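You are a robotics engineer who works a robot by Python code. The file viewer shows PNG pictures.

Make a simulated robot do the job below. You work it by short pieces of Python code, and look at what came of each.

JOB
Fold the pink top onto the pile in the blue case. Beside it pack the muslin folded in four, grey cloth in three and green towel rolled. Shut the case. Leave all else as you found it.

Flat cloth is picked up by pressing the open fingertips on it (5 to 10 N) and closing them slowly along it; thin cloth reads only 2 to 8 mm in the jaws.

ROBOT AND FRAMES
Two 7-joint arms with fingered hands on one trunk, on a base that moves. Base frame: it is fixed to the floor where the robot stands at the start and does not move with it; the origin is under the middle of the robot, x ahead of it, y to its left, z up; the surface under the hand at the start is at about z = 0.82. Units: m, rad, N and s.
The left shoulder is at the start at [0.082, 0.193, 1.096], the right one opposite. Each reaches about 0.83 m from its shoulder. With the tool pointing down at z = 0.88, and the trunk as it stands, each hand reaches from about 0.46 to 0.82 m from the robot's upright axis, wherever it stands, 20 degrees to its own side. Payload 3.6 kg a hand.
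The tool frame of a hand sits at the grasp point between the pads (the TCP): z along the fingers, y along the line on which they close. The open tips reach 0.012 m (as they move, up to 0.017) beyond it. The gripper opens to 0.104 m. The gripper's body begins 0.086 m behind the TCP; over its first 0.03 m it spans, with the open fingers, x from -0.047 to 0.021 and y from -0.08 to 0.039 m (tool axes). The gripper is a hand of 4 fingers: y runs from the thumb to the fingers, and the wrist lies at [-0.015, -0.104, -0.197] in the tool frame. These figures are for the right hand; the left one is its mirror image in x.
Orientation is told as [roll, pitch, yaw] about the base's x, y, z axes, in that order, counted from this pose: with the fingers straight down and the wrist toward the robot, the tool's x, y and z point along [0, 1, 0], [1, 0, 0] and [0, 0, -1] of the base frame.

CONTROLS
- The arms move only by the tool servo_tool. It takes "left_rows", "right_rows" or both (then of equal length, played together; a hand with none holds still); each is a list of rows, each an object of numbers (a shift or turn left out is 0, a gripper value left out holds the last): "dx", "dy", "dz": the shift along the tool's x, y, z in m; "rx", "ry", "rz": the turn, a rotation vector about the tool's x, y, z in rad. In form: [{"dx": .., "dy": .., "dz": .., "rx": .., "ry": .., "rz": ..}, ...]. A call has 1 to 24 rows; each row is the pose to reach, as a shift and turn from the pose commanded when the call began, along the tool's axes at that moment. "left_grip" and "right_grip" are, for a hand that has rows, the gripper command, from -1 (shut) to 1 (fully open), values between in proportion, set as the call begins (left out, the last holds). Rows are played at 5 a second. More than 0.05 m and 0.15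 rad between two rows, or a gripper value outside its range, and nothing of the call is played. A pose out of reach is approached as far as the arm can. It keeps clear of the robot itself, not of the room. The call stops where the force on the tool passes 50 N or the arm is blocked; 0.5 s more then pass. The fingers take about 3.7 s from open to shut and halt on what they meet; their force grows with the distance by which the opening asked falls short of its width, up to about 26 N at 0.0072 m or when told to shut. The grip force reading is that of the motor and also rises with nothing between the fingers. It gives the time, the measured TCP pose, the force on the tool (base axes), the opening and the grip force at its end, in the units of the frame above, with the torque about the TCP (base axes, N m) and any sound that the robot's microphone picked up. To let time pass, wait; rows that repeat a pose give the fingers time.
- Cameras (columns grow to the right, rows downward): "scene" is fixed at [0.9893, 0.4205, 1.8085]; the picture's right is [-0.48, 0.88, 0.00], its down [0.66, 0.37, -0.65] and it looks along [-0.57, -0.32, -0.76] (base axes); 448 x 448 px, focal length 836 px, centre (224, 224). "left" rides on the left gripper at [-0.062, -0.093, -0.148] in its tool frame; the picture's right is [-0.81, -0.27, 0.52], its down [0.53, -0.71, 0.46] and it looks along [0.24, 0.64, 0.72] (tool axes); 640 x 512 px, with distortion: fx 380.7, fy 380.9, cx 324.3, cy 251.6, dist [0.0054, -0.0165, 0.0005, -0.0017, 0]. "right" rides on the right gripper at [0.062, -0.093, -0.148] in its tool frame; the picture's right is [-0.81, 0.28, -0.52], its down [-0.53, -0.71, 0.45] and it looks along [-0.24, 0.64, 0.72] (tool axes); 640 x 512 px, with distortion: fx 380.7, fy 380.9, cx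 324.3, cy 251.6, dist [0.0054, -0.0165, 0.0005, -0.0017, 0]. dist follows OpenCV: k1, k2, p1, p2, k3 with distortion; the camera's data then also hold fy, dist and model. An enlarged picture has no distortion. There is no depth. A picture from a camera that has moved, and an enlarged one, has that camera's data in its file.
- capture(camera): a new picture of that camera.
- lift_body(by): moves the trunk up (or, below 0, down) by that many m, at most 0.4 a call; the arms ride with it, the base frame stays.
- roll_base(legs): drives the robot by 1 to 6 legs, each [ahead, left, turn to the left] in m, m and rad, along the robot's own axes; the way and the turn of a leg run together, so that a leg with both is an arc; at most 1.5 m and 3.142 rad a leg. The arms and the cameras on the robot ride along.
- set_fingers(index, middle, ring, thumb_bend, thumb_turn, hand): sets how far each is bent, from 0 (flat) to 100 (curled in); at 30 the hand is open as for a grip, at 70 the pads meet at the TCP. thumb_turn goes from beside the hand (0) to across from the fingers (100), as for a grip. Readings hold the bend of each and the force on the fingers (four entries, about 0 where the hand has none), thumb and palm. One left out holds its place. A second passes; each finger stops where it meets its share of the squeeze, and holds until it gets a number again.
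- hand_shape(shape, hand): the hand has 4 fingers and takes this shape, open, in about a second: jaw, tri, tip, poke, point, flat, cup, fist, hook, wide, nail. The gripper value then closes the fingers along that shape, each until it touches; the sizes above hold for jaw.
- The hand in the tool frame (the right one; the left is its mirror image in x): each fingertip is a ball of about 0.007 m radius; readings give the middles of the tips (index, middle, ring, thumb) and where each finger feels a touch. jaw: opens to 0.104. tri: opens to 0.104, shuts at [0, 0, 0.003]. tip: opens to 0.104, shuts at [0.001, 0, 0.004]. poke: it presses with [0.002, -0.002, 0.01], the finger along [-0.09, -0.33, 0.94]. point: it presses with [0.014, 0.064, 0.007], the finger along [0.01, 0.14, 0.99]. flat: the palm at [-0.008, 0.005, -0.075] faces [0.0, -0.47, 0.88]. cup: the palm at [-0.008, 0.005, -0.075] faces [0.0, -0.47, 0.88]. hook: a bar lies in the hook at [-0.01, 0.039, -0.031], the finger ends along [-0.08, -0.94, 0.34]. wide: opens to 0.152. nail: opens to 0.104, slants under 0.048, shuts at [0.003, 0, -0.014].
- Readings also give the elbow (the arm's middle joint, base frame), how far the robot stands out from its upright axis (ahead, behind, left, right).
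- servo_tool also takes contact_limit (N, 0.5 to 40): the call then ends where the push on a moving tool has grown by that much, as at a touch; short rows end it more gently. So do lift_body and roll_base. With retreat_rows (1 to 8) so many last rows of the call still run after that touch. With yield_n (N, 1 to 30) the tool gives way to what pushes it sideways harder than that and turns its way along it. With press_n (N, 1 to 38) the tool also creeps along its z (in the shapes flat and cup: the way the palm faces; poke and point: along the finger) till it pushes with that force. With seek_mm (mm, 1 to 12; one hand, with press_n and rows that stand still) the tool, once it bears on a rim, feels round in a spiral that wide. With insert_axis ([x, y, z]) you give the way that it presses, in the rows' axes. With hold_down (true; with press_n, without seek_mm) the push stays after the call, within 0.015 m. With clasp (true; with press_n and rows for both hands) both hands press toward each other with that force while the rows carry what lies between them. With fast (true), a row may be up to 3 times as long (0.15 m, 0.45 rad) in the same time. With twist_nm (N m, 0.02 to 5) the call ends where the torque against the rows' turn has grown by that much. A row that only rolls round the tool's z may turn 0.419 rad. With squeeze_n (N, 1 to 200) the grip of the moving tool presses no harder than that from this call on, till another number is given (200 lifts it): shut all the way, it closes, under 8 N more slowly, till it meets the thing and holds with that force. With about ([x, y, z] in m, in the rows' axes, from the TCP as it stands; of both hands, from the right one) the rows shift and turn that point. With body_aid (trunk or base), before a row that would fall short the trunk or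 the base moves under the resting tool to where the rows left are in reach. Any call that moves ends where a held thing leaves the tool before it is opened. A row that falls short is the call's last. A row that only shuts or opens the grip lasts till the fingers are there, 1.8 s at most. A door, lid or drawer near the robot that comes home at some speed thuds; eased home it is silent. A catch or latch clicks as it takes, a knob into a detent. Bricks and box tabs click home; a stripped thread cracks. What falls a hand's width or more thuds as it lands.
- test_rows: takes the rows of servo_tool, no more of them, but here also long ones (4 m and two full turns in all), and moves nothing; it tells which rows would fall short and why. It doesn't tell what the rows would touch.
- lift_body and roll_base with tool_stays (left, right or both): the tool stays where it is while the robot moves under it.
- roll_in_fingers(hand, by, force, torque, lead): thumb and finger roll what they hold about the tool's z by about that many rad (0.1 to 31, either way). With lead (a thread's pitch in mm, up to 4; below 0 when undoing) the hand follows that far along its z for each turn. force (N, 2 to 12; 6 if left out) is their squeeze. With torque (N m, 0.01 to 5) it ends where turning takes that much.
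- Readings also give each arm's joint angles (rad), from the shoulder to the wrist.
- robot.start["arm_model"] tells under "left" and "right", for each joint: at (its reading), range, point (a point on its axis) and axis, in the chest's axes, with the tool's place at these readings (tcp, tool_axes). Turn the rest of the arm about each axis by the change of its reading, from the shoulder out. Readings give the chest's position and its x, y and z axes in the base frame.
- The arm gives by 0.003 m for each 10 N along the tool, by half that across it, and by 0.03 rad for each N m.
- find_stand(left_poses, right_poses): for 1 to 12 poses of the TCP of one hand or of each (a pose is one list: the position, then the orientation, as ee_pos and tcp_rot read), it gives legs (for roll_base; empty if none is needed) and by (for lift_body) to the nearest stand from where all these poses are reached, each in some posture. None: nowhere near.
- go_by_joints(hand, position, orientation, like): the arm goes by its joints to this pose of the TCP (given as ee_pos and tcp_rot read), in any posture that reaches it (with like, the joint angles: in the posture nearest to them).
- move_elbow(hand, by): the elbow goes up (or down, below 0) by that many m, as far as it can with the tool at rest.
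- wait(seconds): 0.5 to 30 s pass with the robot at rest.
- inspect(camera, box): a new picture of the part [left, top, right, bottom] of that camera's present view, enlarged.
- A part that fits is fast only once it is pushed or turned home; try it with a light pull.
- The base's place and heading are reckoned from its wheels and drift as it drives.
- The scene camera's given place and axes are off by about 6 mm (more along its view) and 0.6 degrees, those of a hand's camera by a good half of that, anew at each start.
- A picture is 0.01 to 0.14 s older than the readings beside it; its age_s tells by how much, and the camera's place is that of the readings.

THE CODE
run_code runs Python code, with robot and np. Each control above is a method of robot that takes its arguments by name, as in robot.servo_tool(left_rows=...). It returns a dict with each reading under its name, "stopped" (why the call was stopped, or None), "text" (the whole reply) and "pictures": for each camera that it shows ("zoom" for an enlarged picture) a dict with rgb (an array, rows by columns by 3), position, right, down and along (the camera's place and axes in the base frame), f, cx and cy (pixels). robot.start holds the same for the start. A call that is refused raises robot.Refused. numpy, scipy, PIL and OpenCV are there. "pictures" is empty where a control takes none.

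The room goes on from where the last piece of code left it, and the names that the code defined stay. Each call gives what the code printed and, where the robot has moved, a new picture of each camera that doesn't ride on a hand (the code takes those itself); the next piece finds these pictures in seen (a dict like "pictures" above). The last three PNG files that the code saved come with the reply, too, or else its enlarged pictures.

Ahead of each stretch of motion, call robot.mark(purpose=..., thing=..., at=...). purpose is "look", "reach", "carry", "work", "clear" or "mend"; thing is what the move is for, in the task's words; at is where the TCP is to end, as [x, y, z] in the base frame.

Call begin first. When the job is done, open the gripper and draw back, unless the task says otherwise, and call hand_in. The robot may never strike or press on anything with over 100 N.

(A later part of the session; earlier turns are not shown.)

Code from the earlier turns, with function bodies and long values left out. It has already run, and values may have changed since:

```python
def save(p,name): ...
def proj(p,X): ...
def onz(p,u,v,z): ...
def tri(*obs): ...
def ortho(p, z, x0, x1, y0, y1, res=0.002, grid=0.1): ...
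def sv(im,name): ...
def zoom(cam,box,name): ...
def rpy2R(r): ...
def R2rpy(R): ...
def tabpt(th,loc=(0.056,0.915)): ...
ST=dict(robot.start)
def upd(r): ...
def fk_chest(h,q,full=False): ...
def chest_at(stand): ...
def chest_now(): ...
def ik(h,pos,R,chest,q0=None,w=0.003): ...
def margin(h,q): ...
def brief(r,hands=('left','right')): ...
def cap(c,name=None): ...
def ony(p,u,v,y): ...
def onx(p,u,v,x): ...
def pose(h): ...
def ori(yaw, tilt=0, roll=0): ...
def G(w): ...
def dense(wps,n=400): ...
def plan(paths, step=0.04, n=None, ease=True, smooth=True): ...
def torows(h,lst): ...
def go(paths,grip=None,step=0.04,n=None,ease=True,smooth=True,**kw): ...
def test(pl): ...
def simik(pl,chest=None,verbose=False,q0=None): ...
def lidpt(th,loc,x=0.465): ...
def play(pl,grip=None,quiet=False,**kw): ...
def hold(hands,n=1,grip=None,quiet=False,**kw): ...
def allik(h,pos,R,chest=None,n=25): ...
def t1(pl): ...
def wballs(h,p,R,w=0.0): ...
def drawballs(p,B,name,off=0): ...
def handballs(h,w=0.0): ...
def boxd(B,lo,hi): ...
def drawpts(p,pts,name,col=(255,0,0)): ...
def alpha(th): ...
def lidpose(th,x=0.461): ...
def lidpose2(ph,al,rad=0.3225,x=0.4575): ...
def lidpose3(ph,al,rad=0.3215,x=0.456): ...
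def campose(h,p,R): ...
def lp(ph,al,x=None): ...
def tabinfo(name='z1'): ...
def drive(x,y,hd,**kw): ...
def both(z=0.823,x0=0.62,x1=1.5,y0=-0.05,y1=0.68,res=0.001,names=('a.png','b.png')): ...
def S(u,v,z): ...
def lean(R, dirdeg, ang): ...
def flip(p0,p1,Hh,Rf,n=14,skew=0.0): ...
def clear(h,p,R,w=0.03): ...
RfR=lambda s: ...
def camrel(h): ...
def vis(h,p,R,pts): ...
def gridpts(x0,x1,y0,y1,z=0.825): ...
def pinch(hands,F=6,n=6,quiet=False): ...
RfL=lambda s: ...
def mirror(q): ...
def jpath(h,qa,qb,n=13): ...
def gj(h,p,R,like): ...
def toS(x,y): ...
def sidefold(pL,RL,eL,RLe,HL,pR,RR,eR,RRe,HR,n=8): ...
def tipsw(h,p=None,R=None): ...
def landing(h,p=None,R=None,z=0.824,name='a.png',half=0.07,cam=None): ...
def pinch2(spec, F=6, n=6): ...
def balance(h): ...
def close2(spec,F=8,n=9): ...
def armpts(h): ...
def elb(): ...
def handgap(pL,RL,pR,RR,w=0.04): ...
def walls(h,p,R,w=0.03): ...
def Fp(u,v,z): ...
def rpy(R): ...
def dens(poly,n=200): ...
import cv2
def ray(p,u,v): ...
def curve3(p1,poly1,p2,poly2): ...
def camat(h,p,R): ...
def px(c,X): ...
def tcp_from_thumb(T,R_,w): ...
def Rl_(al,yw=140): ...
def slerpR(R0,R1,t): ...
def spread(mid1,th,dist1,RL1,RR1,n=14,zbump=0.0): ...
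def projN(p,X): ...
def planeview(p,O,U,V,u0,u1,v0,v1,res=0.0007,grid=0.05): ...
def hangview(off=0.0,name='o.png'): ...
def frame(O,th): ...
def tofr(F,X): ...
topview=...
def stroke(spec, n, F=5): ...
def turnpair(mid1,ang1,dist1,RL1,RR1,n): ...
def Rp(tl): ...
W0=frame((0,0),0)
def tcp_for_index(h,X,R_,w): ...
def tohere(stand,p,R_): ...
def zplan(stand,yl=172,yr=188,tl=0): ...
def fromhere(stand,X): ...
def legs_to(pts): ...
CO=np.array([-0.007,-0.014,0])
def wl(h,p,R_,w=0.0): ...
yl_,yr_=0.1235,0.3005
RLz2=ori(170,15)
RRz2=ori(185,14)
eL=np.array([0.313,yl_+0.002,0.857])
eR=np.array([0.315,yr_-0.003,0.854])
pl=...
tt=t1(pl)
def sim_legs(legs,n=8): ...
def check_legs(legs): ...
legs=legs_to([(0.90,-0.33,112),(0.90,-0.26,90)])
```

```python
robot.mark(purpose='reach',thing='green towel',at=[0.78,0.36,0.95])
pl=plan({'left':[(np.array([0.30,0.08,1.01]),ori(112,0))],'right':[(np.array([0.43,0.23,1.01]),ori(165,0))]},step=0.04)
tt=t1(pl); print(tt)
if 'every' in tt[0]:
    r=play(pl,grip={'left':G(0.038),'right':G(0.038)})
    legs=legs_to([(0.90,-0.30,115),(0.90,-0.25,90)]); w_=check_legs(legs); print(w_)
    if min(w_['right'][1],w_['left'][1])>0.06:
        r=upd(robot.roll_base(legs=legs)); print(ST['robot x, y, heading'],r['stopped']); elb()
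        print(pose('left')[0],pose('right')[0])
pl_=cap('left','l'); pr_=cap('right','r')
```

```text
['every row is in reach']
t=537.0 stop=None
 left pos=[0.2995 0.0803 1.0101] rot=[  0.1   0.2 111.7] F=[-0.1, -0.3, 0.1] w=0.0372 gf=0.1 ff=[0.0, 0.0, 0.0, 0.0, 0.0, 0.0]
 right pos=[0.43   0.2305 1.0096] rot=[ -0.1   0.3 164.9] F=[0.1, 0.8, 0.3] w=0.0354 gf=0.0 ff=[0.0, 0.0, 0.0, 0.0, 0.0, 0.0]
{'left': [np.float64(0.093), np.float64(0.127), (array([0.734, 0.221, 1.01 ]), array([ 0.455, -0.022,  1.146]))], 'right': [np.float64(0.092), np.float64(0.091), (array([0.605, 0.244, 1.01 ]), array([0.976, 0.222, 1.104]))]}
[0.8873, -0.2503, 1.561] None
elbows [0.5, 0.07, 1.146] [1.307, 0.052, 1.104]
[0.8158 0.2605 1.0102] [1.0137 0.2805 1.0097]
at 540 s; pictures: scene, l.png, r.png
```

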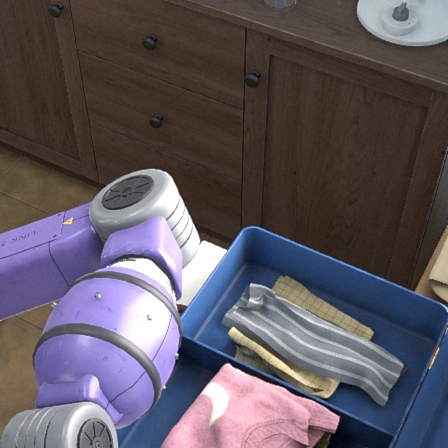

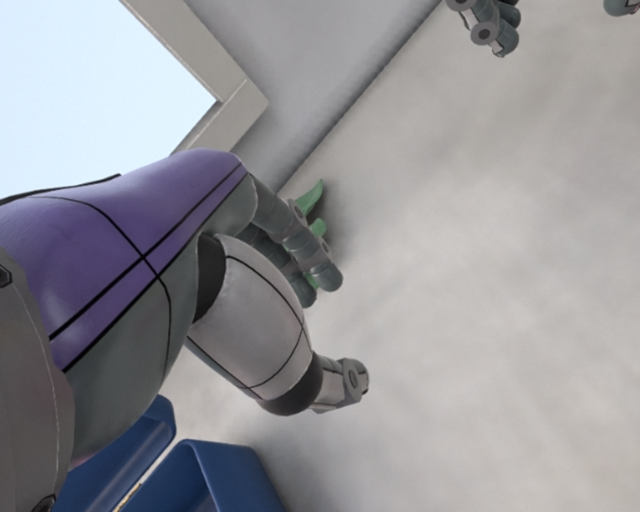

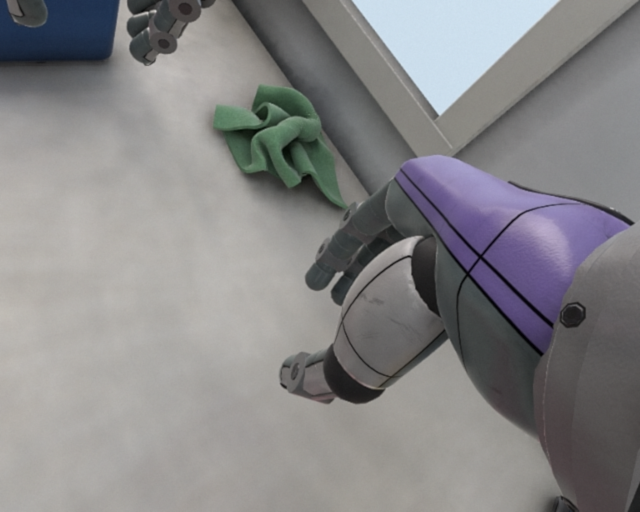

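```python
zr=zoom('right',[200,75,370,215],'b')
print('case BR rim',np.round(onz(pl_,192,441,0.904),3),'right rim',np.round(onz(pl_,222,510,0.904),3),'hinge',np.round(onz(pl_,125,498,0.905),3))
print('wall',np.round(onz(pr_,330,140,0.82),3))
sv(ortho(zr,0.826,0.64,0.96,0.40,0.68,res=0.0005,grid=0.05),'o.png')
```

```text
case BR rim [0.643 0.364 0.904] right rim [0.646 0.298 0.904] hinge [0.56  0.379 0.905]
wall [0.799 0.617 0.82 ]
at 540 s; pictures: b.png, o.png
```

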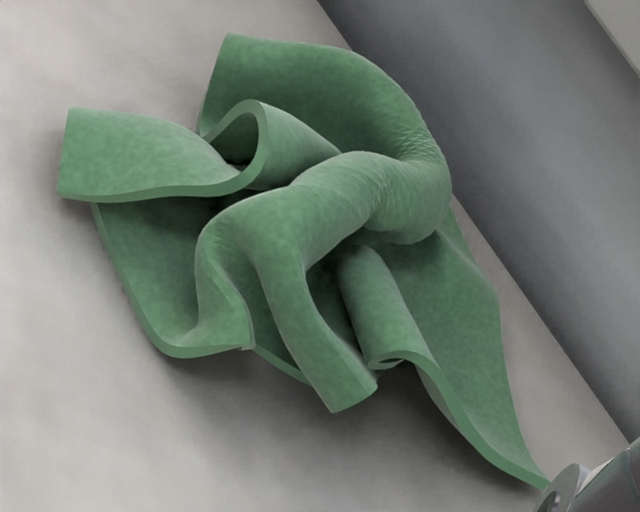

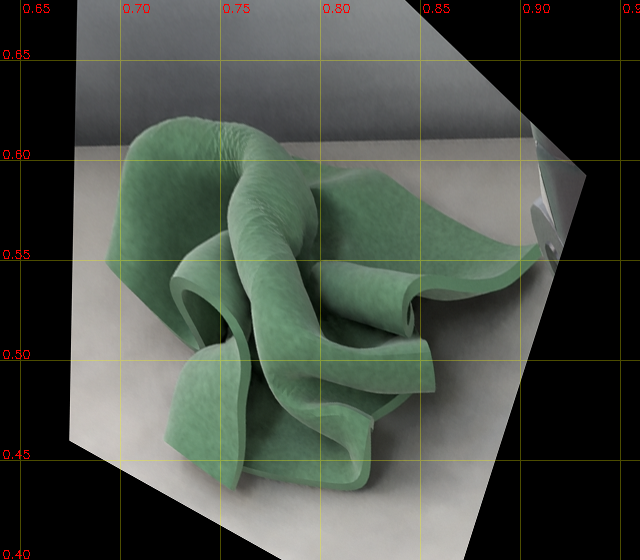

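```python
CO=np.array([-0.008,-0.005,0])
pl=plan({'left':[(np.array([0.755,0.39,0.95]),ori(108,0))],'right':[(np.array([0.94,0.48,0.95]),ori(118,3))]},step=0.04)
tt=t1(pl); print(tt,[np.round(clear('left',p-CO,R_,0.04),3).tolist() for p,R_ in pl['left']][-2:])
if 'every' in tt[0]: r=play(pl); elb()
pl_=cap('left','l'); pr_=cap('right','r')
```

```text
['every row is in reach'] [[0.088, 0.061, 0.582], [0.082, 0.054, 0.581]]
t=542.0 stop=None
 left pos=[0.7551 0.3907 0.9494] rot=[ -0.2   0.2 107.9] F=[-0.1, -0.1, 0.1] w=0.0374 gf=0.0 ff=[0.0, 0.1, 0.0, 0.0, 0.0, 0.0]
 right pos=[0.9407 0.4795 0.9497] rot=[ -0.1  -2.7 117.9] F=[0.5, 0.4, 0.8] w=0.0354 gf=0.1 ff=[0.0, 0.0, 0.1, 0.0, 0.1, 0.1]
elbows [0.545, 0.109, 1.126] [1.155, 0.145, 1.081]
at 542 s; pictures: scene, l.png, r.png
```

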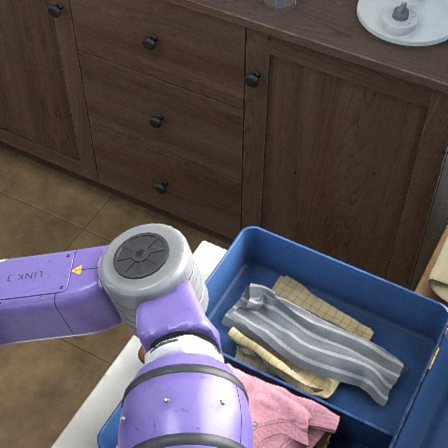

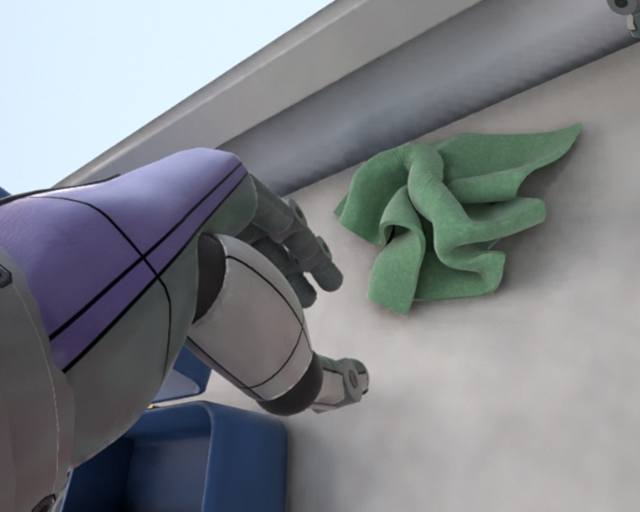

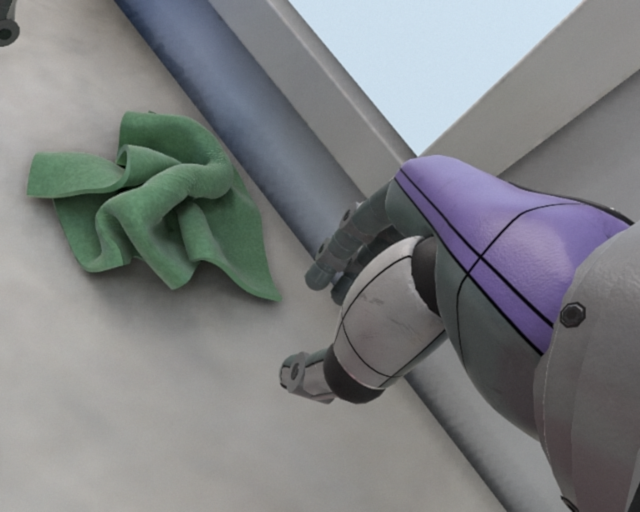

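```python
zl=zoom('left',[320,105,600,329],'a'); zr=zoom('right',[15,95,295,319],'b')
```

```text
at 542 s; pictures: a.png, b.png
```

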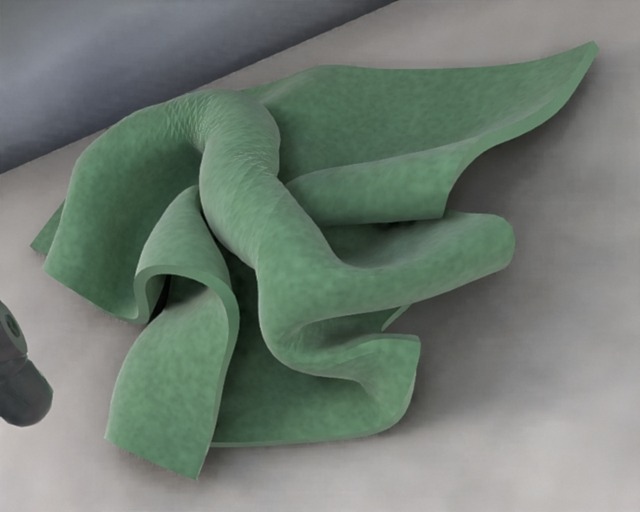

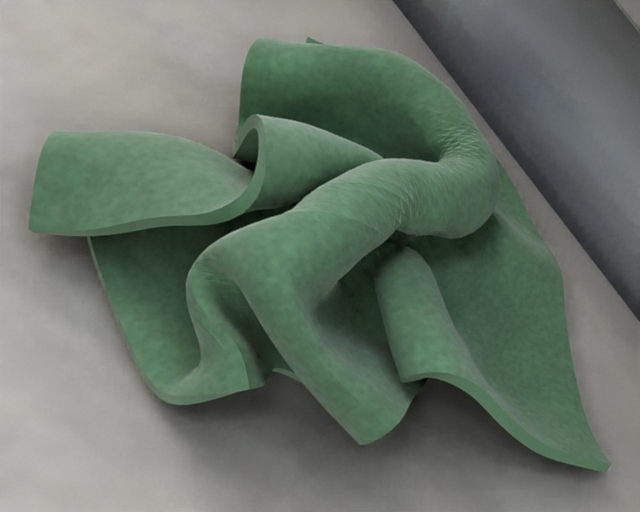

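```python
for nm,(a_,b_) in dict(K1=((198,478),(30,230)),fold1=((106,437),(50,133)),K2=((597,42),(608,468)),K4=((30,246),(309,39)),fold4=((42,268),(255,41)),K3=((419,338),(262,385)),bend=((392,430),(172,403)),fluteA=((512,258),(363,444)),fluteB=((500,215),(410,400)),tube=((445,215),(405,381)),back=((322,65),(562,280)),arch=((205,270),(258,118)),archfoot=((137,322),(235,150))).items():
    print(nm,tri((zl,*a_),(zr,*b_)))
za=zoom('left',[440,190,560,310],'a'); zb=zoom('right',[70,190,230,310],'b')
```

```text
K1 (array([0.7574, 0.4383, 0.8283]), [array([-1. , -1.3]), array([-1.3,  1.4])])
fold1 (array([0.7277, 0.4579, 0.8334]), [array([1.5, 2.3]), array([ 2.4, -2.4])])
K2 (array([0.9112, 0.5433, 0.8468]), [array([-0.1, -0.2]), array([-0.1,  0.2])])
K4 (array([0.6937, 0.5666, 0.824 ]), [array([1.4, 2. ]), array([ 1.7, -2.1])])
fold4 (array([0.7135, 0.5289, 0.8494]), [array([3.4, 4.5]), array([ 3.8, -5.1])])
K3 (array([0.8362, 0.4603, 0.8455]), [array([-3.5, -4.5]), array([-4. ,  4.5])])
bend (array([0.8196, 0.4465, 0.8161]), [array([-4. , -5.2]), array([-5. ,  5.2])])
fluteA (array([0.8665, 0.4734, 0.8515]), [array([-1.5, -1.7]), array([-1.3,  1.8])])
fluteB (array([0.8658, 0.4827, 0.8657]), [array([ -7.3, -10.1]), array([-8.3,  9.2])])
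tube (array([0.8541, 0.496 , 0.8508]), [array([-2. , -2.4]), array([-1.9,  2.4])])
back (array([0.8334, 0.5958, 0.8294]), [array([3.2, 4.2]), array([ 3. , -4.1])])
arch (array([0.7886, 0.474 , 0.8991]), [array([ -8.3, -14. ]), array([-13. ,  12.5])])
archfoot (array([0.7406, 0.5094, 0.8247]), [array([-0.1,  0.1]), array([0.1, 0. ])])
at 542 s; pictures: a.png, b.png
```

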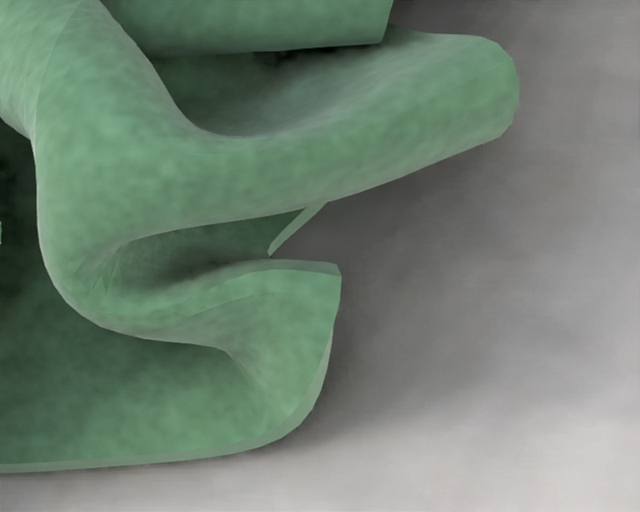

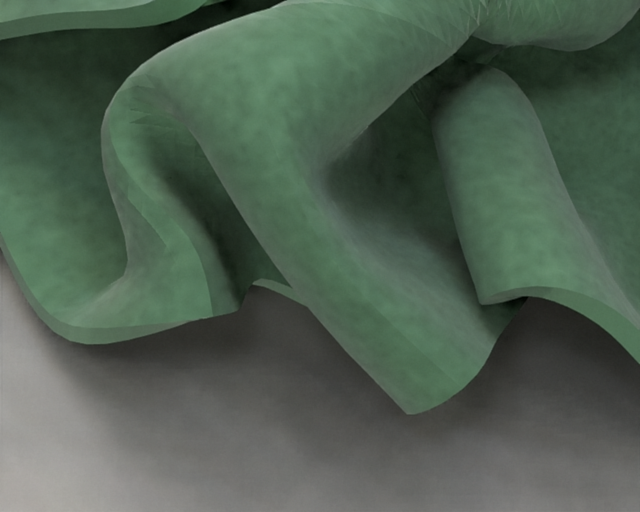

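```python
RLd=lean(ori(95,-5),185,8)
qL=tcp_for_index('left',[0.752,0.445,0.832],RLd,0.038)
print(qL,clear('left',qL-CO,RLd,0.04))
for yw,ww,tl in [(95,0.07,-3),(95,0.09,-3),(105,0.09,-3),(85,0.09,-2)]:
    RRd=lean(ori(yw,tl),yw-90,3); qR=tcp_for_index('right',[0.888,0.553,0.832],RRd,ww)
    pl=plan({'left':[(qL+[0,-0.008,0.04],RLd),(qL,RLd)],'right':[(qR+[0.01,-0.008,0.05],RRd),(qR,RRd)]},step=0.03)
    print(yw,ww,np.round(qR,3),t1(pl),handgap(qL,RLd,qR,RRd))
```

```text
[0.7495 0.4181 0.8393] [0.085 0.067 0.553]
95 0.07 [0.897 0.511 0.839] ['every row is in reach'] 0.027
95 0.09 [0.898 0.501 0.839] ['every row is in reach'] 0.02
105 0.09 [0.907 0.503 0.839] ['every row is in reach'] 0.017
85 0.09 [0.889 0.5   0.838] ['every row is in reach'] 0.008
at 542 s; pictures: scene
```

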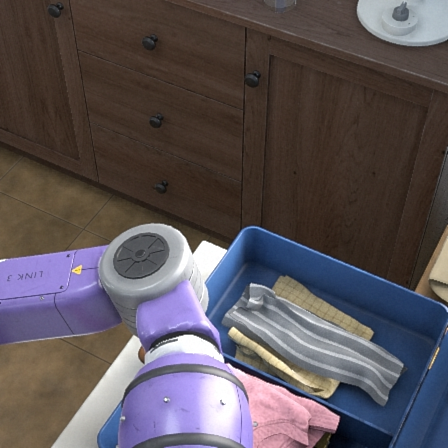

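```python
pl_=cap('left','l'); pr_=cap('right','r'); ps_=cap('scene','s')
```

```text
at 542 s; pictures: l.png, r.png, s.png
```

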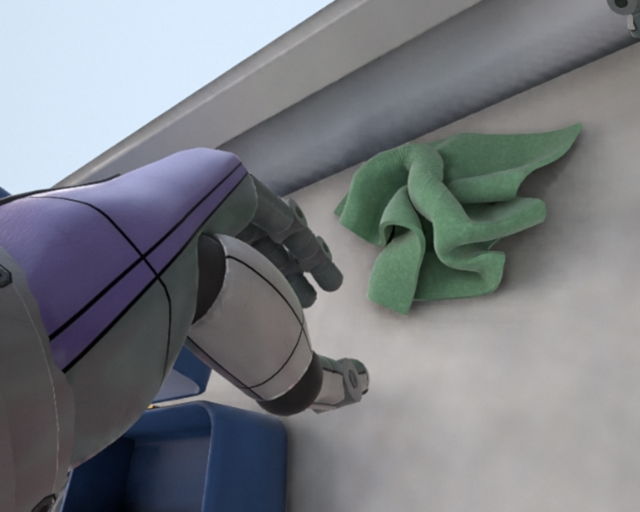

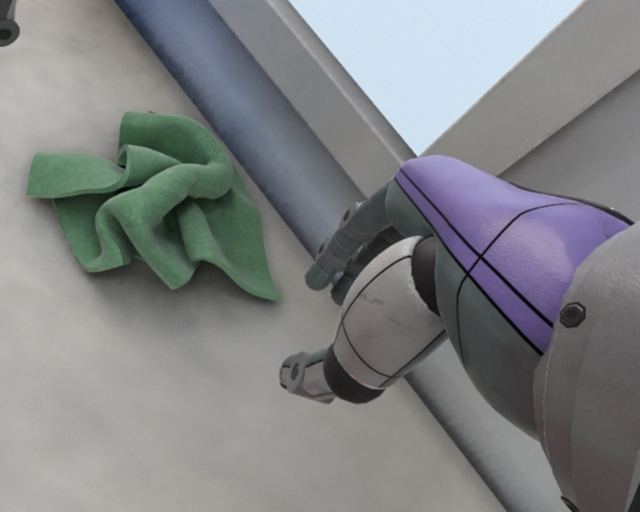

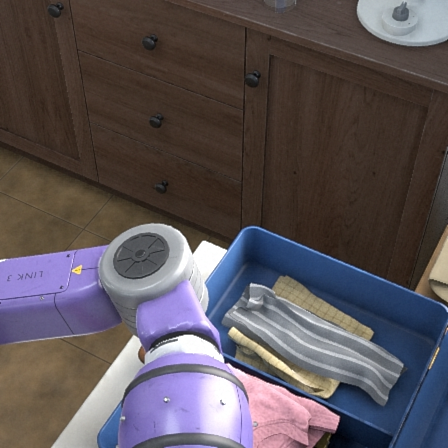

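```python
zl=zoom('left',[320,80,600,330],'a'); zr=zoom('right',[10,90,300,330],'b')
```

```text
at 542 s; pictures: a.png, b.png
```

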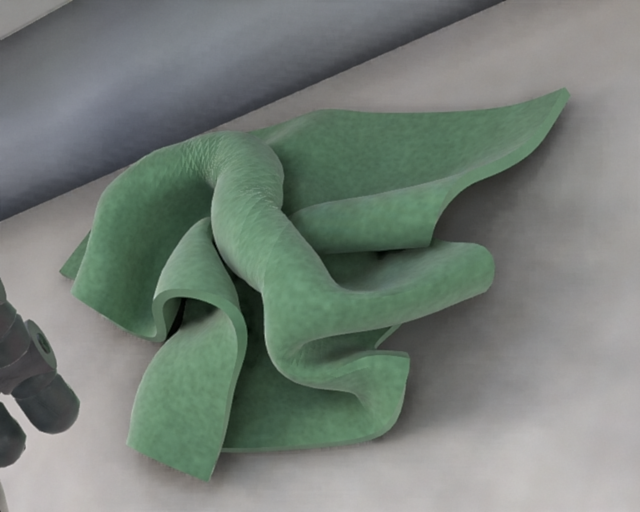

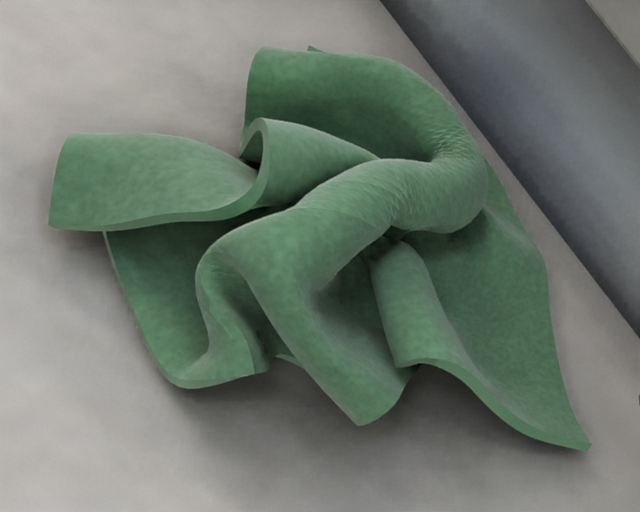

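```python
RLd=lean(ori(95,-5),185,8); qL=tcp_for_index('left',[0.752,0.445,0.832],RLd,0.038)
RRd=lean(ori(95,-3),5,3); qR=tcp_for_index('right',[0.888,0.553,0.832],RRd,0.07)
def tipsfor(h,p,R,w):
    s=-1 if h=='left' else 1
    T=np.array([[0.006*s,w/2+0.007,0.004],[-0.011*s,w/2+0.007,0.004],[-0.0275*s,w/2+0.008,0.0],[0,-w/2-0.008,0.003]])
    return T@R.T+np.asarray(p)
def overlay(pics,z,x0,x1,y0,y1,tips,res=0.0005,name='o.png'):
    ims=[]
    for p in pics:
        im=ortho(p,z,x0,x1,y0,y1,res,0.05)
        for t in tips:
            for k,x in enumerate(t): cv2.circle(im,(int((x[0]-x0)/res),int((y1-x[1])/res)),int(0.007/res),(255,0,255) if k<3 else (0,0,255),2)
        ims.append(im)
    sv(np.hstack(ims),name)
overlay([zl,zr],0.832,0.66,0.96,0.37,0.63,[tipsfor('left',qL,RLd,0.038),tipsfor('right',qR,RRd,0.07)])
print(qL,qR); print(ST['left_fingertips'],ST['right_fingertips'])
print(tri((zl,567,92),(zr,588,446)))
```

```text
[0.7495 0.4181 0.8393] [0.8972 0.5109 0.8387]
[[-0.0066, 0.0268, 0.0038], [0.0111, 0.0258, 0.0048], [0.0275, 0.0265, 0.0003], [0.0003, -0.0269, 0.0032]] [[0.006, 0.0259, 0.004], [-0.0114, 0.0252, 0.0039], [-0.0284, 0.0272, 0.0002], [0.0, -0.0273, 0.0031]]
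(array([0.9107, 0.5436, 0.8457]), [array([-1. , -1.3]), array([-0.9,  1.2])])
at 542 s; pictures: o.png
```

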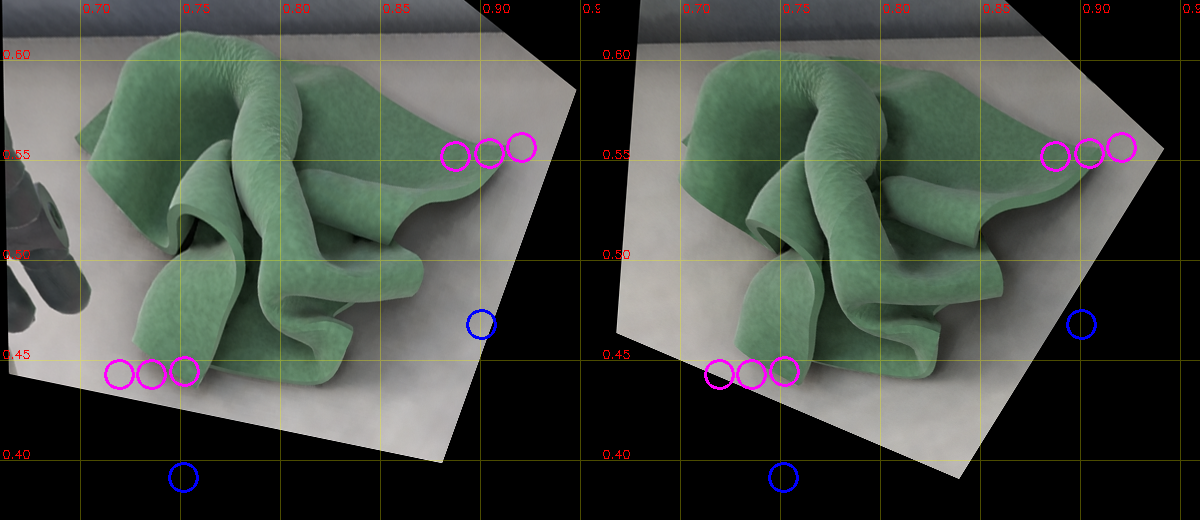

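```python
qR=tcp_for_index('right',[0.886,0.550,0.832],RRd,0.07)
qL=tcp_for_index('left',[0.751,0.447,0.832],RLd,0.038)
up=np.array([0,0,1.0])
pl=plan({'left':[(qL+up*0.05,RLd),(qL+up*0.012,RLd)],'right':[(qR+up*0.05,RRd),(qR+up*0.012,RRd)]},step=0.025)
print(t1(pl), handgap(qL,RLd,qR,RRd,0.07))
robot.mark(purpose='reach',thing='green towel',at=[float(v) for v in qR])
r=play(pl,grip={'left':G(0.038),'right':G(0.07)})
pl_=cap('left','l'); pr_=cap('right','r')
overlay([pl_,pr_],0.83,0.66,0.96,0.37,0.63,[tipsw('left'),tipsw('right')])
print(tipsw('left'),tipsw('right'))
```

```text
['every row is in reach'] 0.023
t=544.0 stop=None
 left pos=[0.7483 0.4198 0.8515] rot=[ 8.3  4.9 96.1] F=[-0.2, -0.1, 0.4] w=0.0374 gf=0.0 ff=[0.1, 0.0, 0.0, 0.0, 0.0, 0.0]
 right pos=[0.8953 0.5095 0.851 ] rot=[-3.1  2.7 94.8] F=[0.5, 0.3, 0.6] w=0.0715 gf=0.1 ff=[0.1, 0.1, 0.0, 0.1, 0.0, 0.0]
[[0.7515 0.4466 0.8445]
 [0.734  0.4439 0.8462]
 [0.7184 0.4435 0.8529]
 [0.7504 0.3928 0.8507]] [[0.886  0.5498 0.8447]
 [0.903  0.5528 0.8453]
 [0.9197 0.5551 0.8509]
 [0.8996 0.4668 0.8499]]
at 544 s; pictures: scene, l.png, r.png, o.png
```

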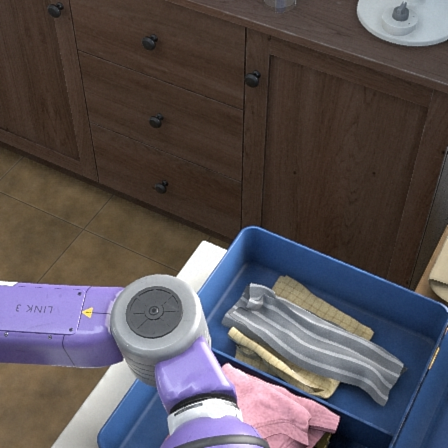

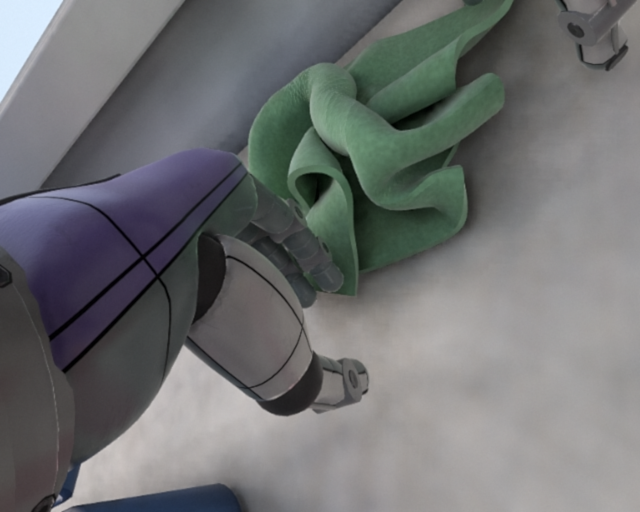

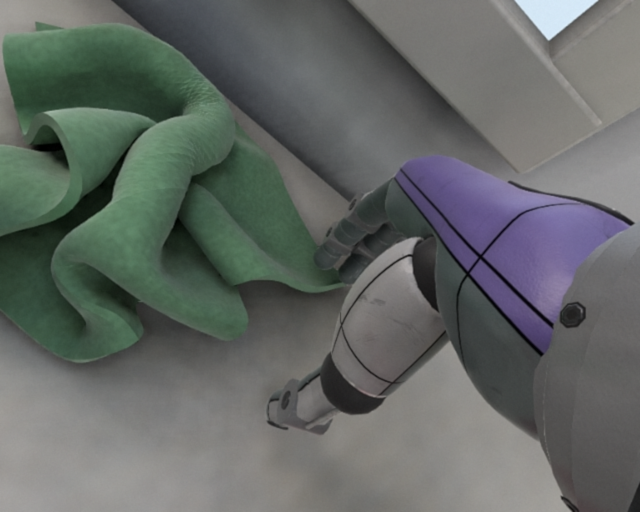

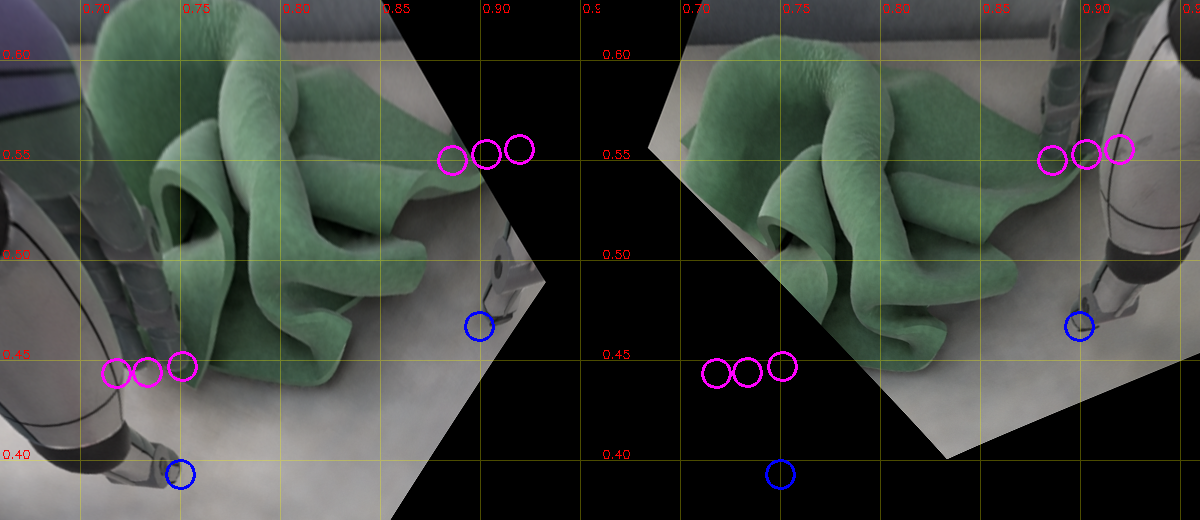

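```python
robot.mark(purpose='work',thing='green towel',at=[1.02,0.42,0.838])
r=hold(['left','right'],n=4,press_n=4)
a0,RL0=pose('left'); b0,RR0=pose('right')
print(tipsw('left'),tipsw('right'))
```

```text
t=545.3 stop=None
 left pos=[0.7475 0.4194 0.8462] rot=[ 8.3  4.8 96.1] F=[-0.1, 0.3, 0.2] w=0.0374 gf=0.0 ff=[0.0, 0.0, 0.0, 0.0, 0.0, 0.0]
 right pos=[0.8959 0.5086 0.8459] rot=[-3.   2.7 94.9] F=[0.8, 0.3, 0.8] w=0.0715 gf=0.0 ff=[0.0, 0.0, 0.1, 0.1, 0.0, 0.0]
[[0.7507 0.4462 0.8393]
 [0.7332 0.4435 0.8409]
 [0.7176 0.4431 0.8476]
 [0.7496 0.3924 0.8453]] [[0.8866 0.5489 0.8397]
 [0.9036 0.5519 0.8402]
 [0.9203 0.5542 0.8457]
 [0.9002 0.4659 0.8448]]
at 545 s; pictures: scene
```

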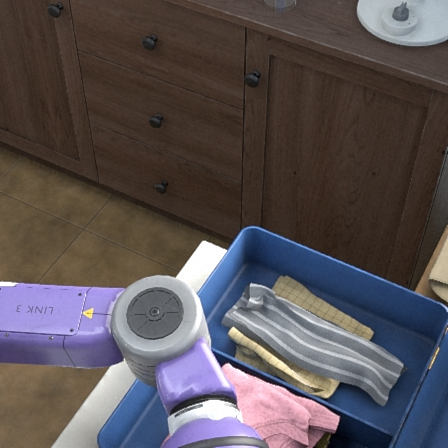

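```python
r=hold(['left','right'],n=9,press_n=4)
print(tipsw('left'),tipsw('right'))
pl_=cap('left','l'); pr_=cap('right','r')
```

```text
t=547.4 stop=None
 left pos=[0.7463 0.419  0.8383] rot=[ 8.2  4.6 96. ] F=[0.2, 0.3, 3.8] w=0.0374 gf=0.1 ff=[0.0, 0.0, 0.0, 0.0, 0.0, 0.1]
 right pos=[0.8958 0.508  0.8384] rot=[-3.   2.7 94.9] F=[0.6, 0.4, 1.0] w=0.0717 gf=0.1 ff=[0.0, 0.1, 0.0, 0.0, 0.1, 0.0]
[[0.7495 0.4458 0.8315]
 [0.732  0.4431 0.8331]
 [0.7164 0.4427 0.8398]
 [0.7484 0.392  0.8373]] [[0.8865 0.5483 0.8322]
 [0.9035 0.5513 0.8327]
 [0.9202 0.5536 0.8382]
 [0.9001 0.4653 0.8373]]
at 548 s; pictures: scene, l.png, r.png
```

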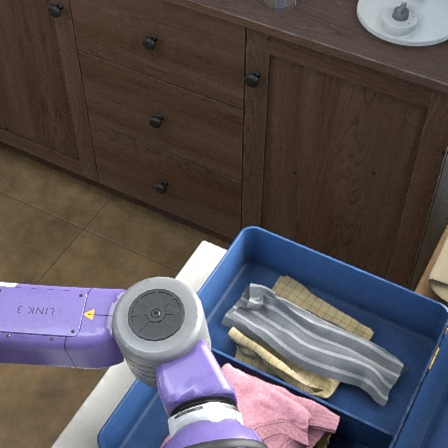

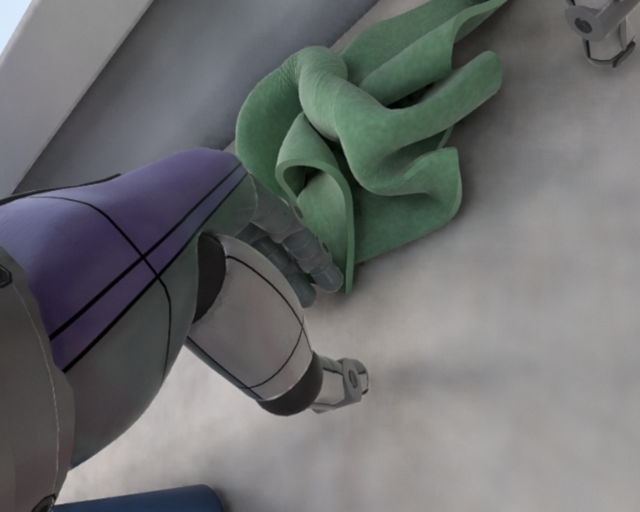

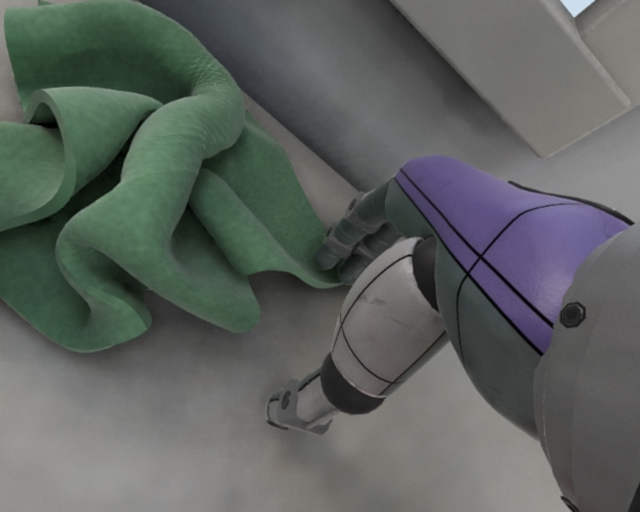

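```python
a0,RL0=pose('left'); b0,RR0=pose('right')
dL=np.array([0.035,-0.12,0]); dR=np.array([0.14,-0.105,0])
n=12
pl={'left':[(a0,RL0)]*4,'right':[(b0,RR0)]*4}
for i in range(1,n+1):
    t=i/n; t=0.5*t+0.5*(0.5-0.5*np.cos(np.pi*t))
    pl['left'].append((a0+dL*t,RL0)); pl['right'].append((b0+dR*t,RR0))
print(t1(pl))
r=play(pl,press_n=4.5)
print(tipsw('left'),tipsw('right'))
pl_=cap('left','l'); pr_=cap('right','r')
overlay([pl_,pr_],0.83,0.70,1.10,0.25,0.62,[tipsw('left'),tipsw('right')],res=0.0007)
```

```text
['every row is in reach']
t=551.2 stop=None
 left pos=[0.7814 0.2989 0.8381] rot=[ 8.2  4.5 96.1] F=[-0.6, 0.8, 3.8] w=0.0378 gf=0.0 ff=[0.1, 0.1, 0.1, 0.1, 0.0, 0.0]
 right pos=[1.0358 0.4035 0.8361] rot=[-3.   2.6 94.9] F=[0.6, 0.9, 2.5] w=0.0704 gf=0.1 ff=[0.0, 0.0, 0.0, 0.1, 0.0, 0.0]
[[0.7838 0.3232 0.8318]
 [0.7671 0.323  0.8329]
 [0.7515 0.3226 0.8396]
 [0.7835 0.2719 0.8371]] [[1.0265 0.4438 0.8299]
 [1.0435 0.4468 0.8305]
 [1.0602 0.4491 0.836 ]
 [1.0401 0.3608 0.835 ]]
at 551 s; pictures: scene, l.png, r.png, o.png
```

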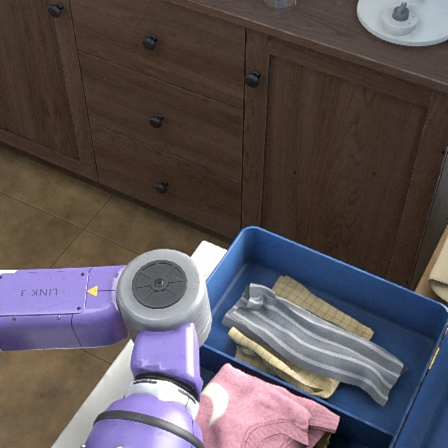

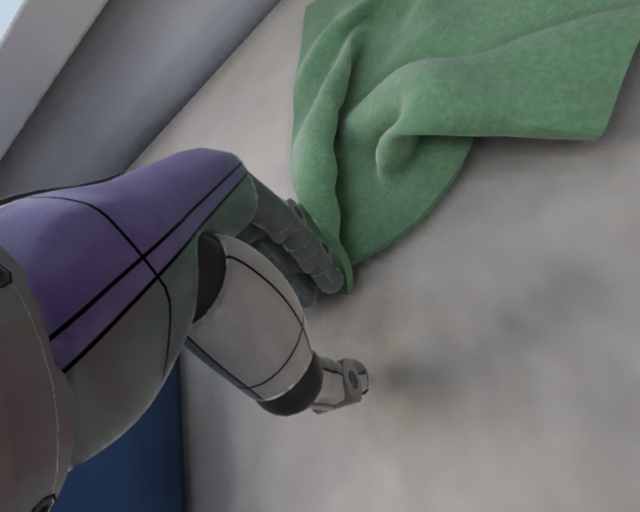

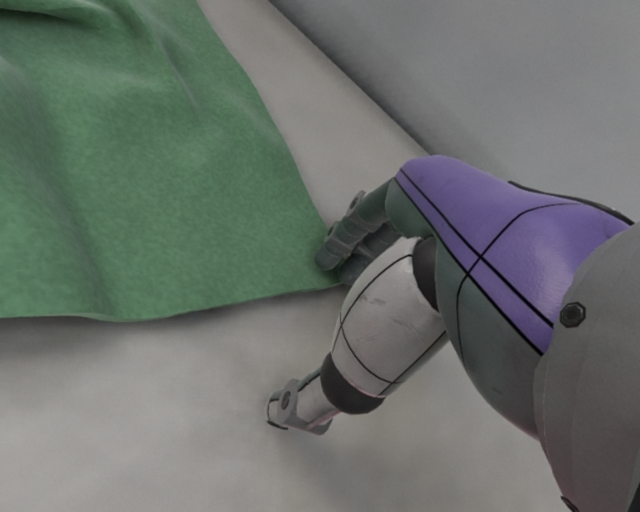

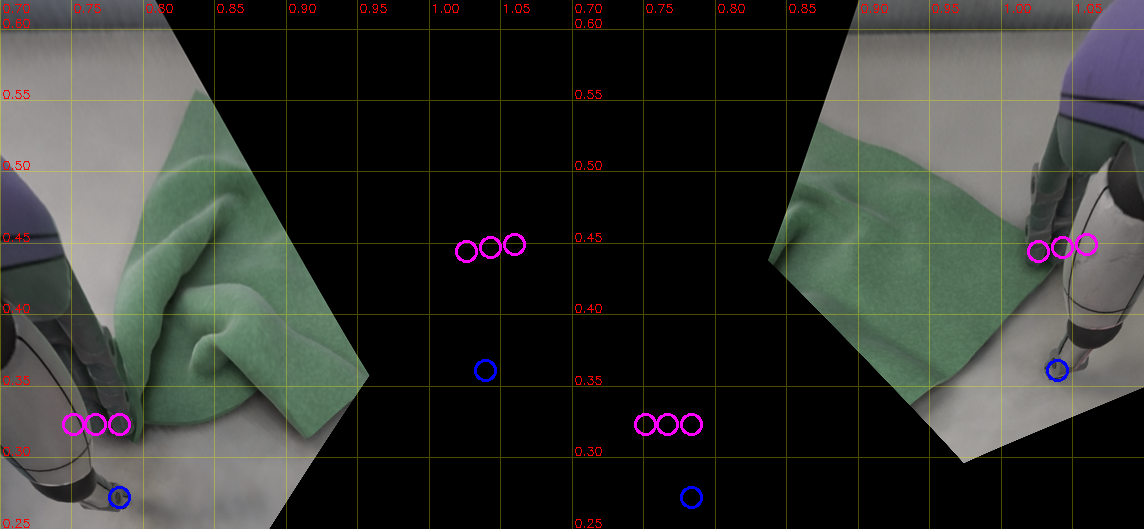

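```python
zl=zoom('left',[270,0,640,310],'a'); zr=zoom('right',[0,0,400,340],'b')
```

```text
at 551 s; pictures: a.png, b.png
```

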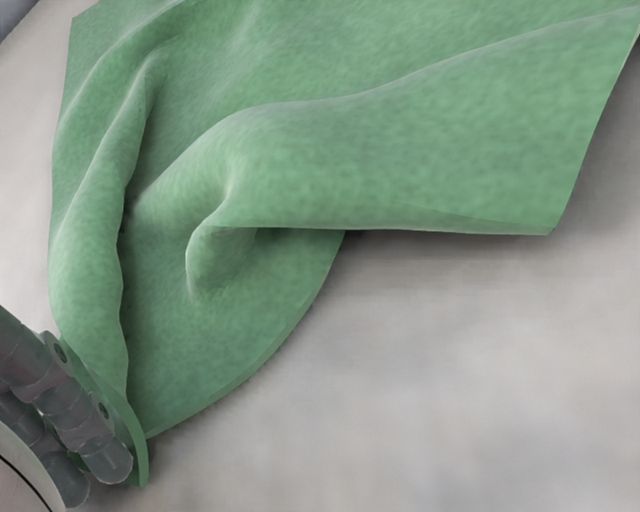

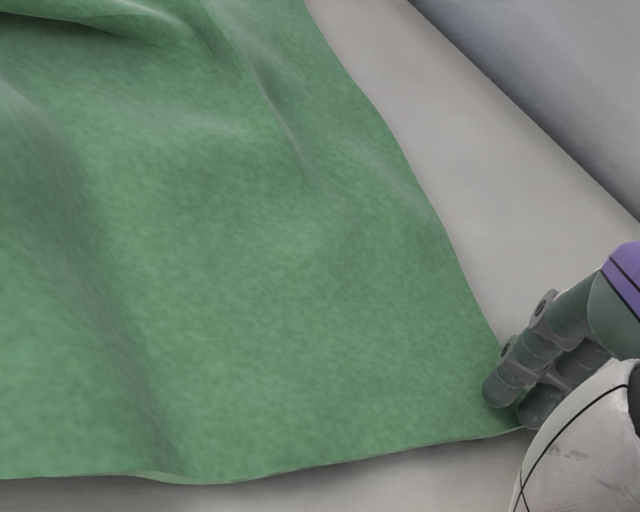

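```python
a0,RL0=pose('left'); b0,RR0=pose('right')
dL=np.array([-0.005,-0.075,0]); dR=np.array([0.018,-0.042,0])
ia=tipsw('left')[0]+dL; ib=tipsw('right')[0]+dR; print(np.linalg.norm(ia-ib))
n=8
pl={'left':[(a0,RL0)]*1,'right':[(b0,RR0)]*1}
for i in range(1,n+1):
    t=i/n; t=0.5*t+0.5*(0.5-0.5*np.cos(np.pi*t))
    pl['left'].append((a0+dL*t,RL0)); pl['right'].append((b0+dR*t,RR0))
print(t1(pl),clear('left',a0+dL,RL0))
robot.mark(purpose='work',thing='green towel',at=[float(v) for v in a0+dL])
r=play(pl,press_n=4.5)
print(tipsw('left'),tipsw('right'))
pl_=cap('left','l'); pr_=cap('right','r')
overlay([pl_,pr_],0.83,0.70,1.10,0.20,0.57,[tipsw('left'),tipsw('right')],res=0.0007)
```

```text
0.3069300012249046
['every row is in reach'] [0.08  0.142 0.532]
t=553.5 stop=None
 left pos=[0.7756 0.2238 0.8389] rot=[ 8.2  4.6 96.1] F=[-0.1, 0.9, 3.4] w=0.0367 gf=0.0 ff=[0.0, 0.1, 0.0, 0.0, 0.0, 0.0]
 right pos=[1.0536 0.3619 0.8359] rot=[-3.   2.5 94.9] F=[0.0, 1.1, 3.6] w=0.0708 gf=0.1 ff=[0.0, 0.1, 0.0, 0.0, 0.0, 0.0]
[[0.7783 0.2501 0.8306]
 [0.7613 0.2479 0.8337]
 [0.7457 0.2475 0.8404]
 [0.7777 0.1968 0.8379]] [[1.0443 0.4022 0.8298]
 [1.0613 0.4052 0.8303]
 [1.078  0.4075 0.8359]
 [1.0579 0.3192 0.8347]]
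at 554 s; pictures: scene, l.png, r.png, o.png
```

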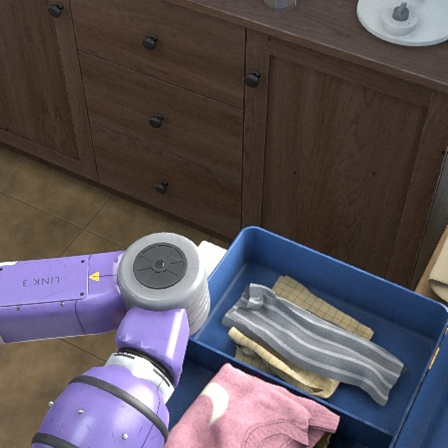

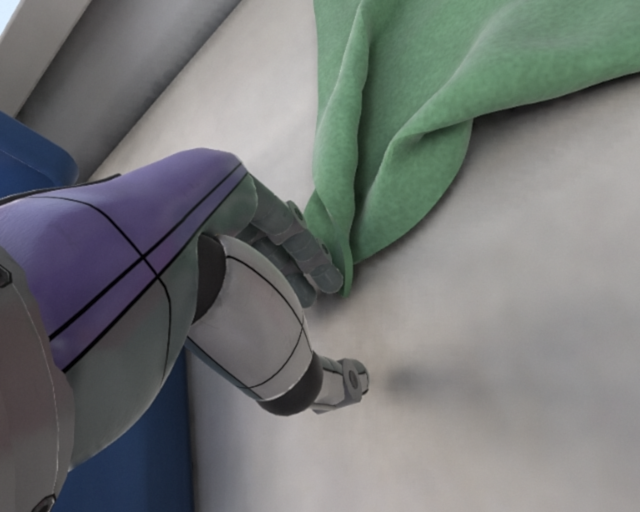

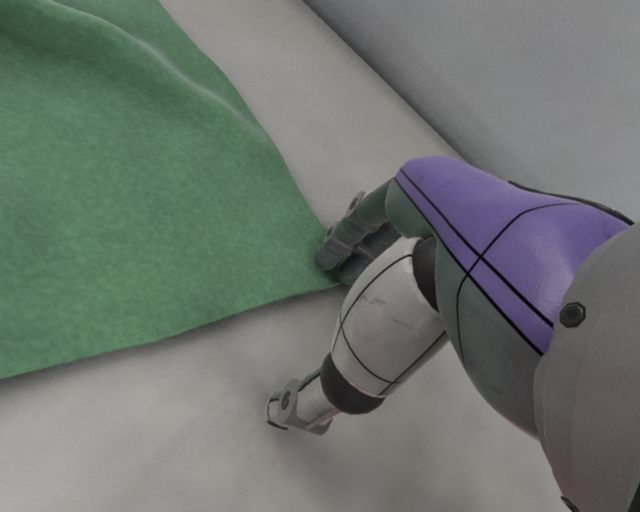

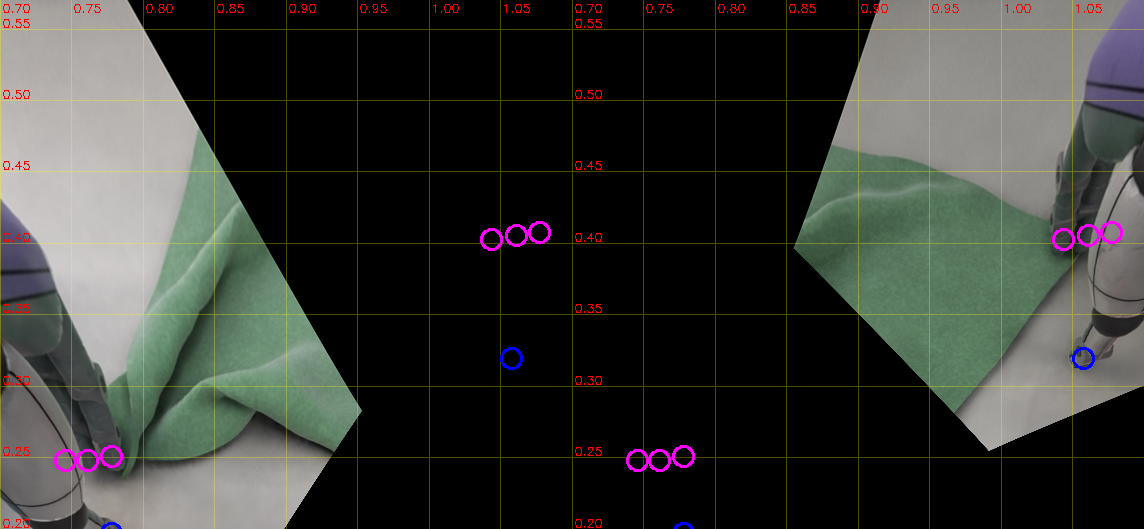

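```python
a0,RL0=pose('left'); b0,RR0=pose('right')
RLh=ori(64,0); RRh=ori(80,0)
hL=np.array([0.835,0.385,0.93]); hR=np.array([1.035,0.345,0.915])
pl=plan({'left':[(a0+[-0.003,0,0.035],RL0),(a0+[0.01,0.06,0.08],slerpR(RL0,RLh,0.4)),(hL,RLh)],'right':[(b0+[0,0,0.03],RR0),(b0+[-0.005,-0.005,0.055],slerpR(RR0,RRh,0.4)),(hR,RRh)]},step=0.03)
print(t1(pl),handgap(hL,RLh,hR,RRh),min(clear('left',p,R)[1] for p,R in pl['left']),min(clear('left',p,R)[0] for p,R in pl['left']))
```

```text
['every row is in reach'] 0.066 0.112 0.077
at 554 s; pictures: scene
```

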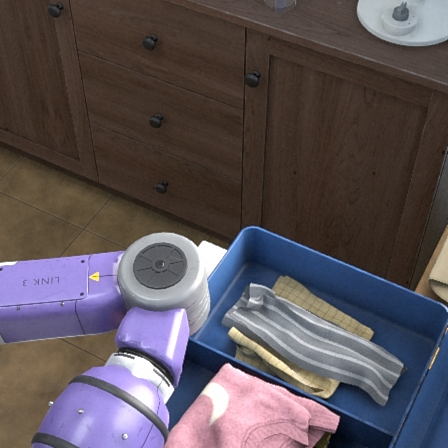

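```python
robot.mark(purpose='reach',thing='green towel',at=[0.86,0.43,0.838])
r=play(pl,grip={'left':G(0.036),'right':G(0.036)})
pl_=cap('left','l'); pr_=cap('right','r')
overlay([pl_,pr_],0.826,0.72,1.12,0.18,0.55,[tipsw('left'),tipsw('right')],res=0.00065)
```

```text
t=556.0 stop=None
 left pos=[0.836 0.385 0.928] rot=[ 0.   0.1 63.7] F=[-0.4, 0.1, 0.3] w=0.0367 gf=0.0 ff=[0.0, 0.1, 0.1, 0.0, 0.1, 0.0]
 right pos=[1.0353 0.3448 0.9136] rot=[-0.1  0.3 79.9] F=[0.5, 0.1, 0.8] w=0.0370 gf=0.0 ff=[0.1, 0.1, 0.0, 0.1, 0.1, 0.0]
at 556 s; pictures: scene, l.png, r.png, o.png
```

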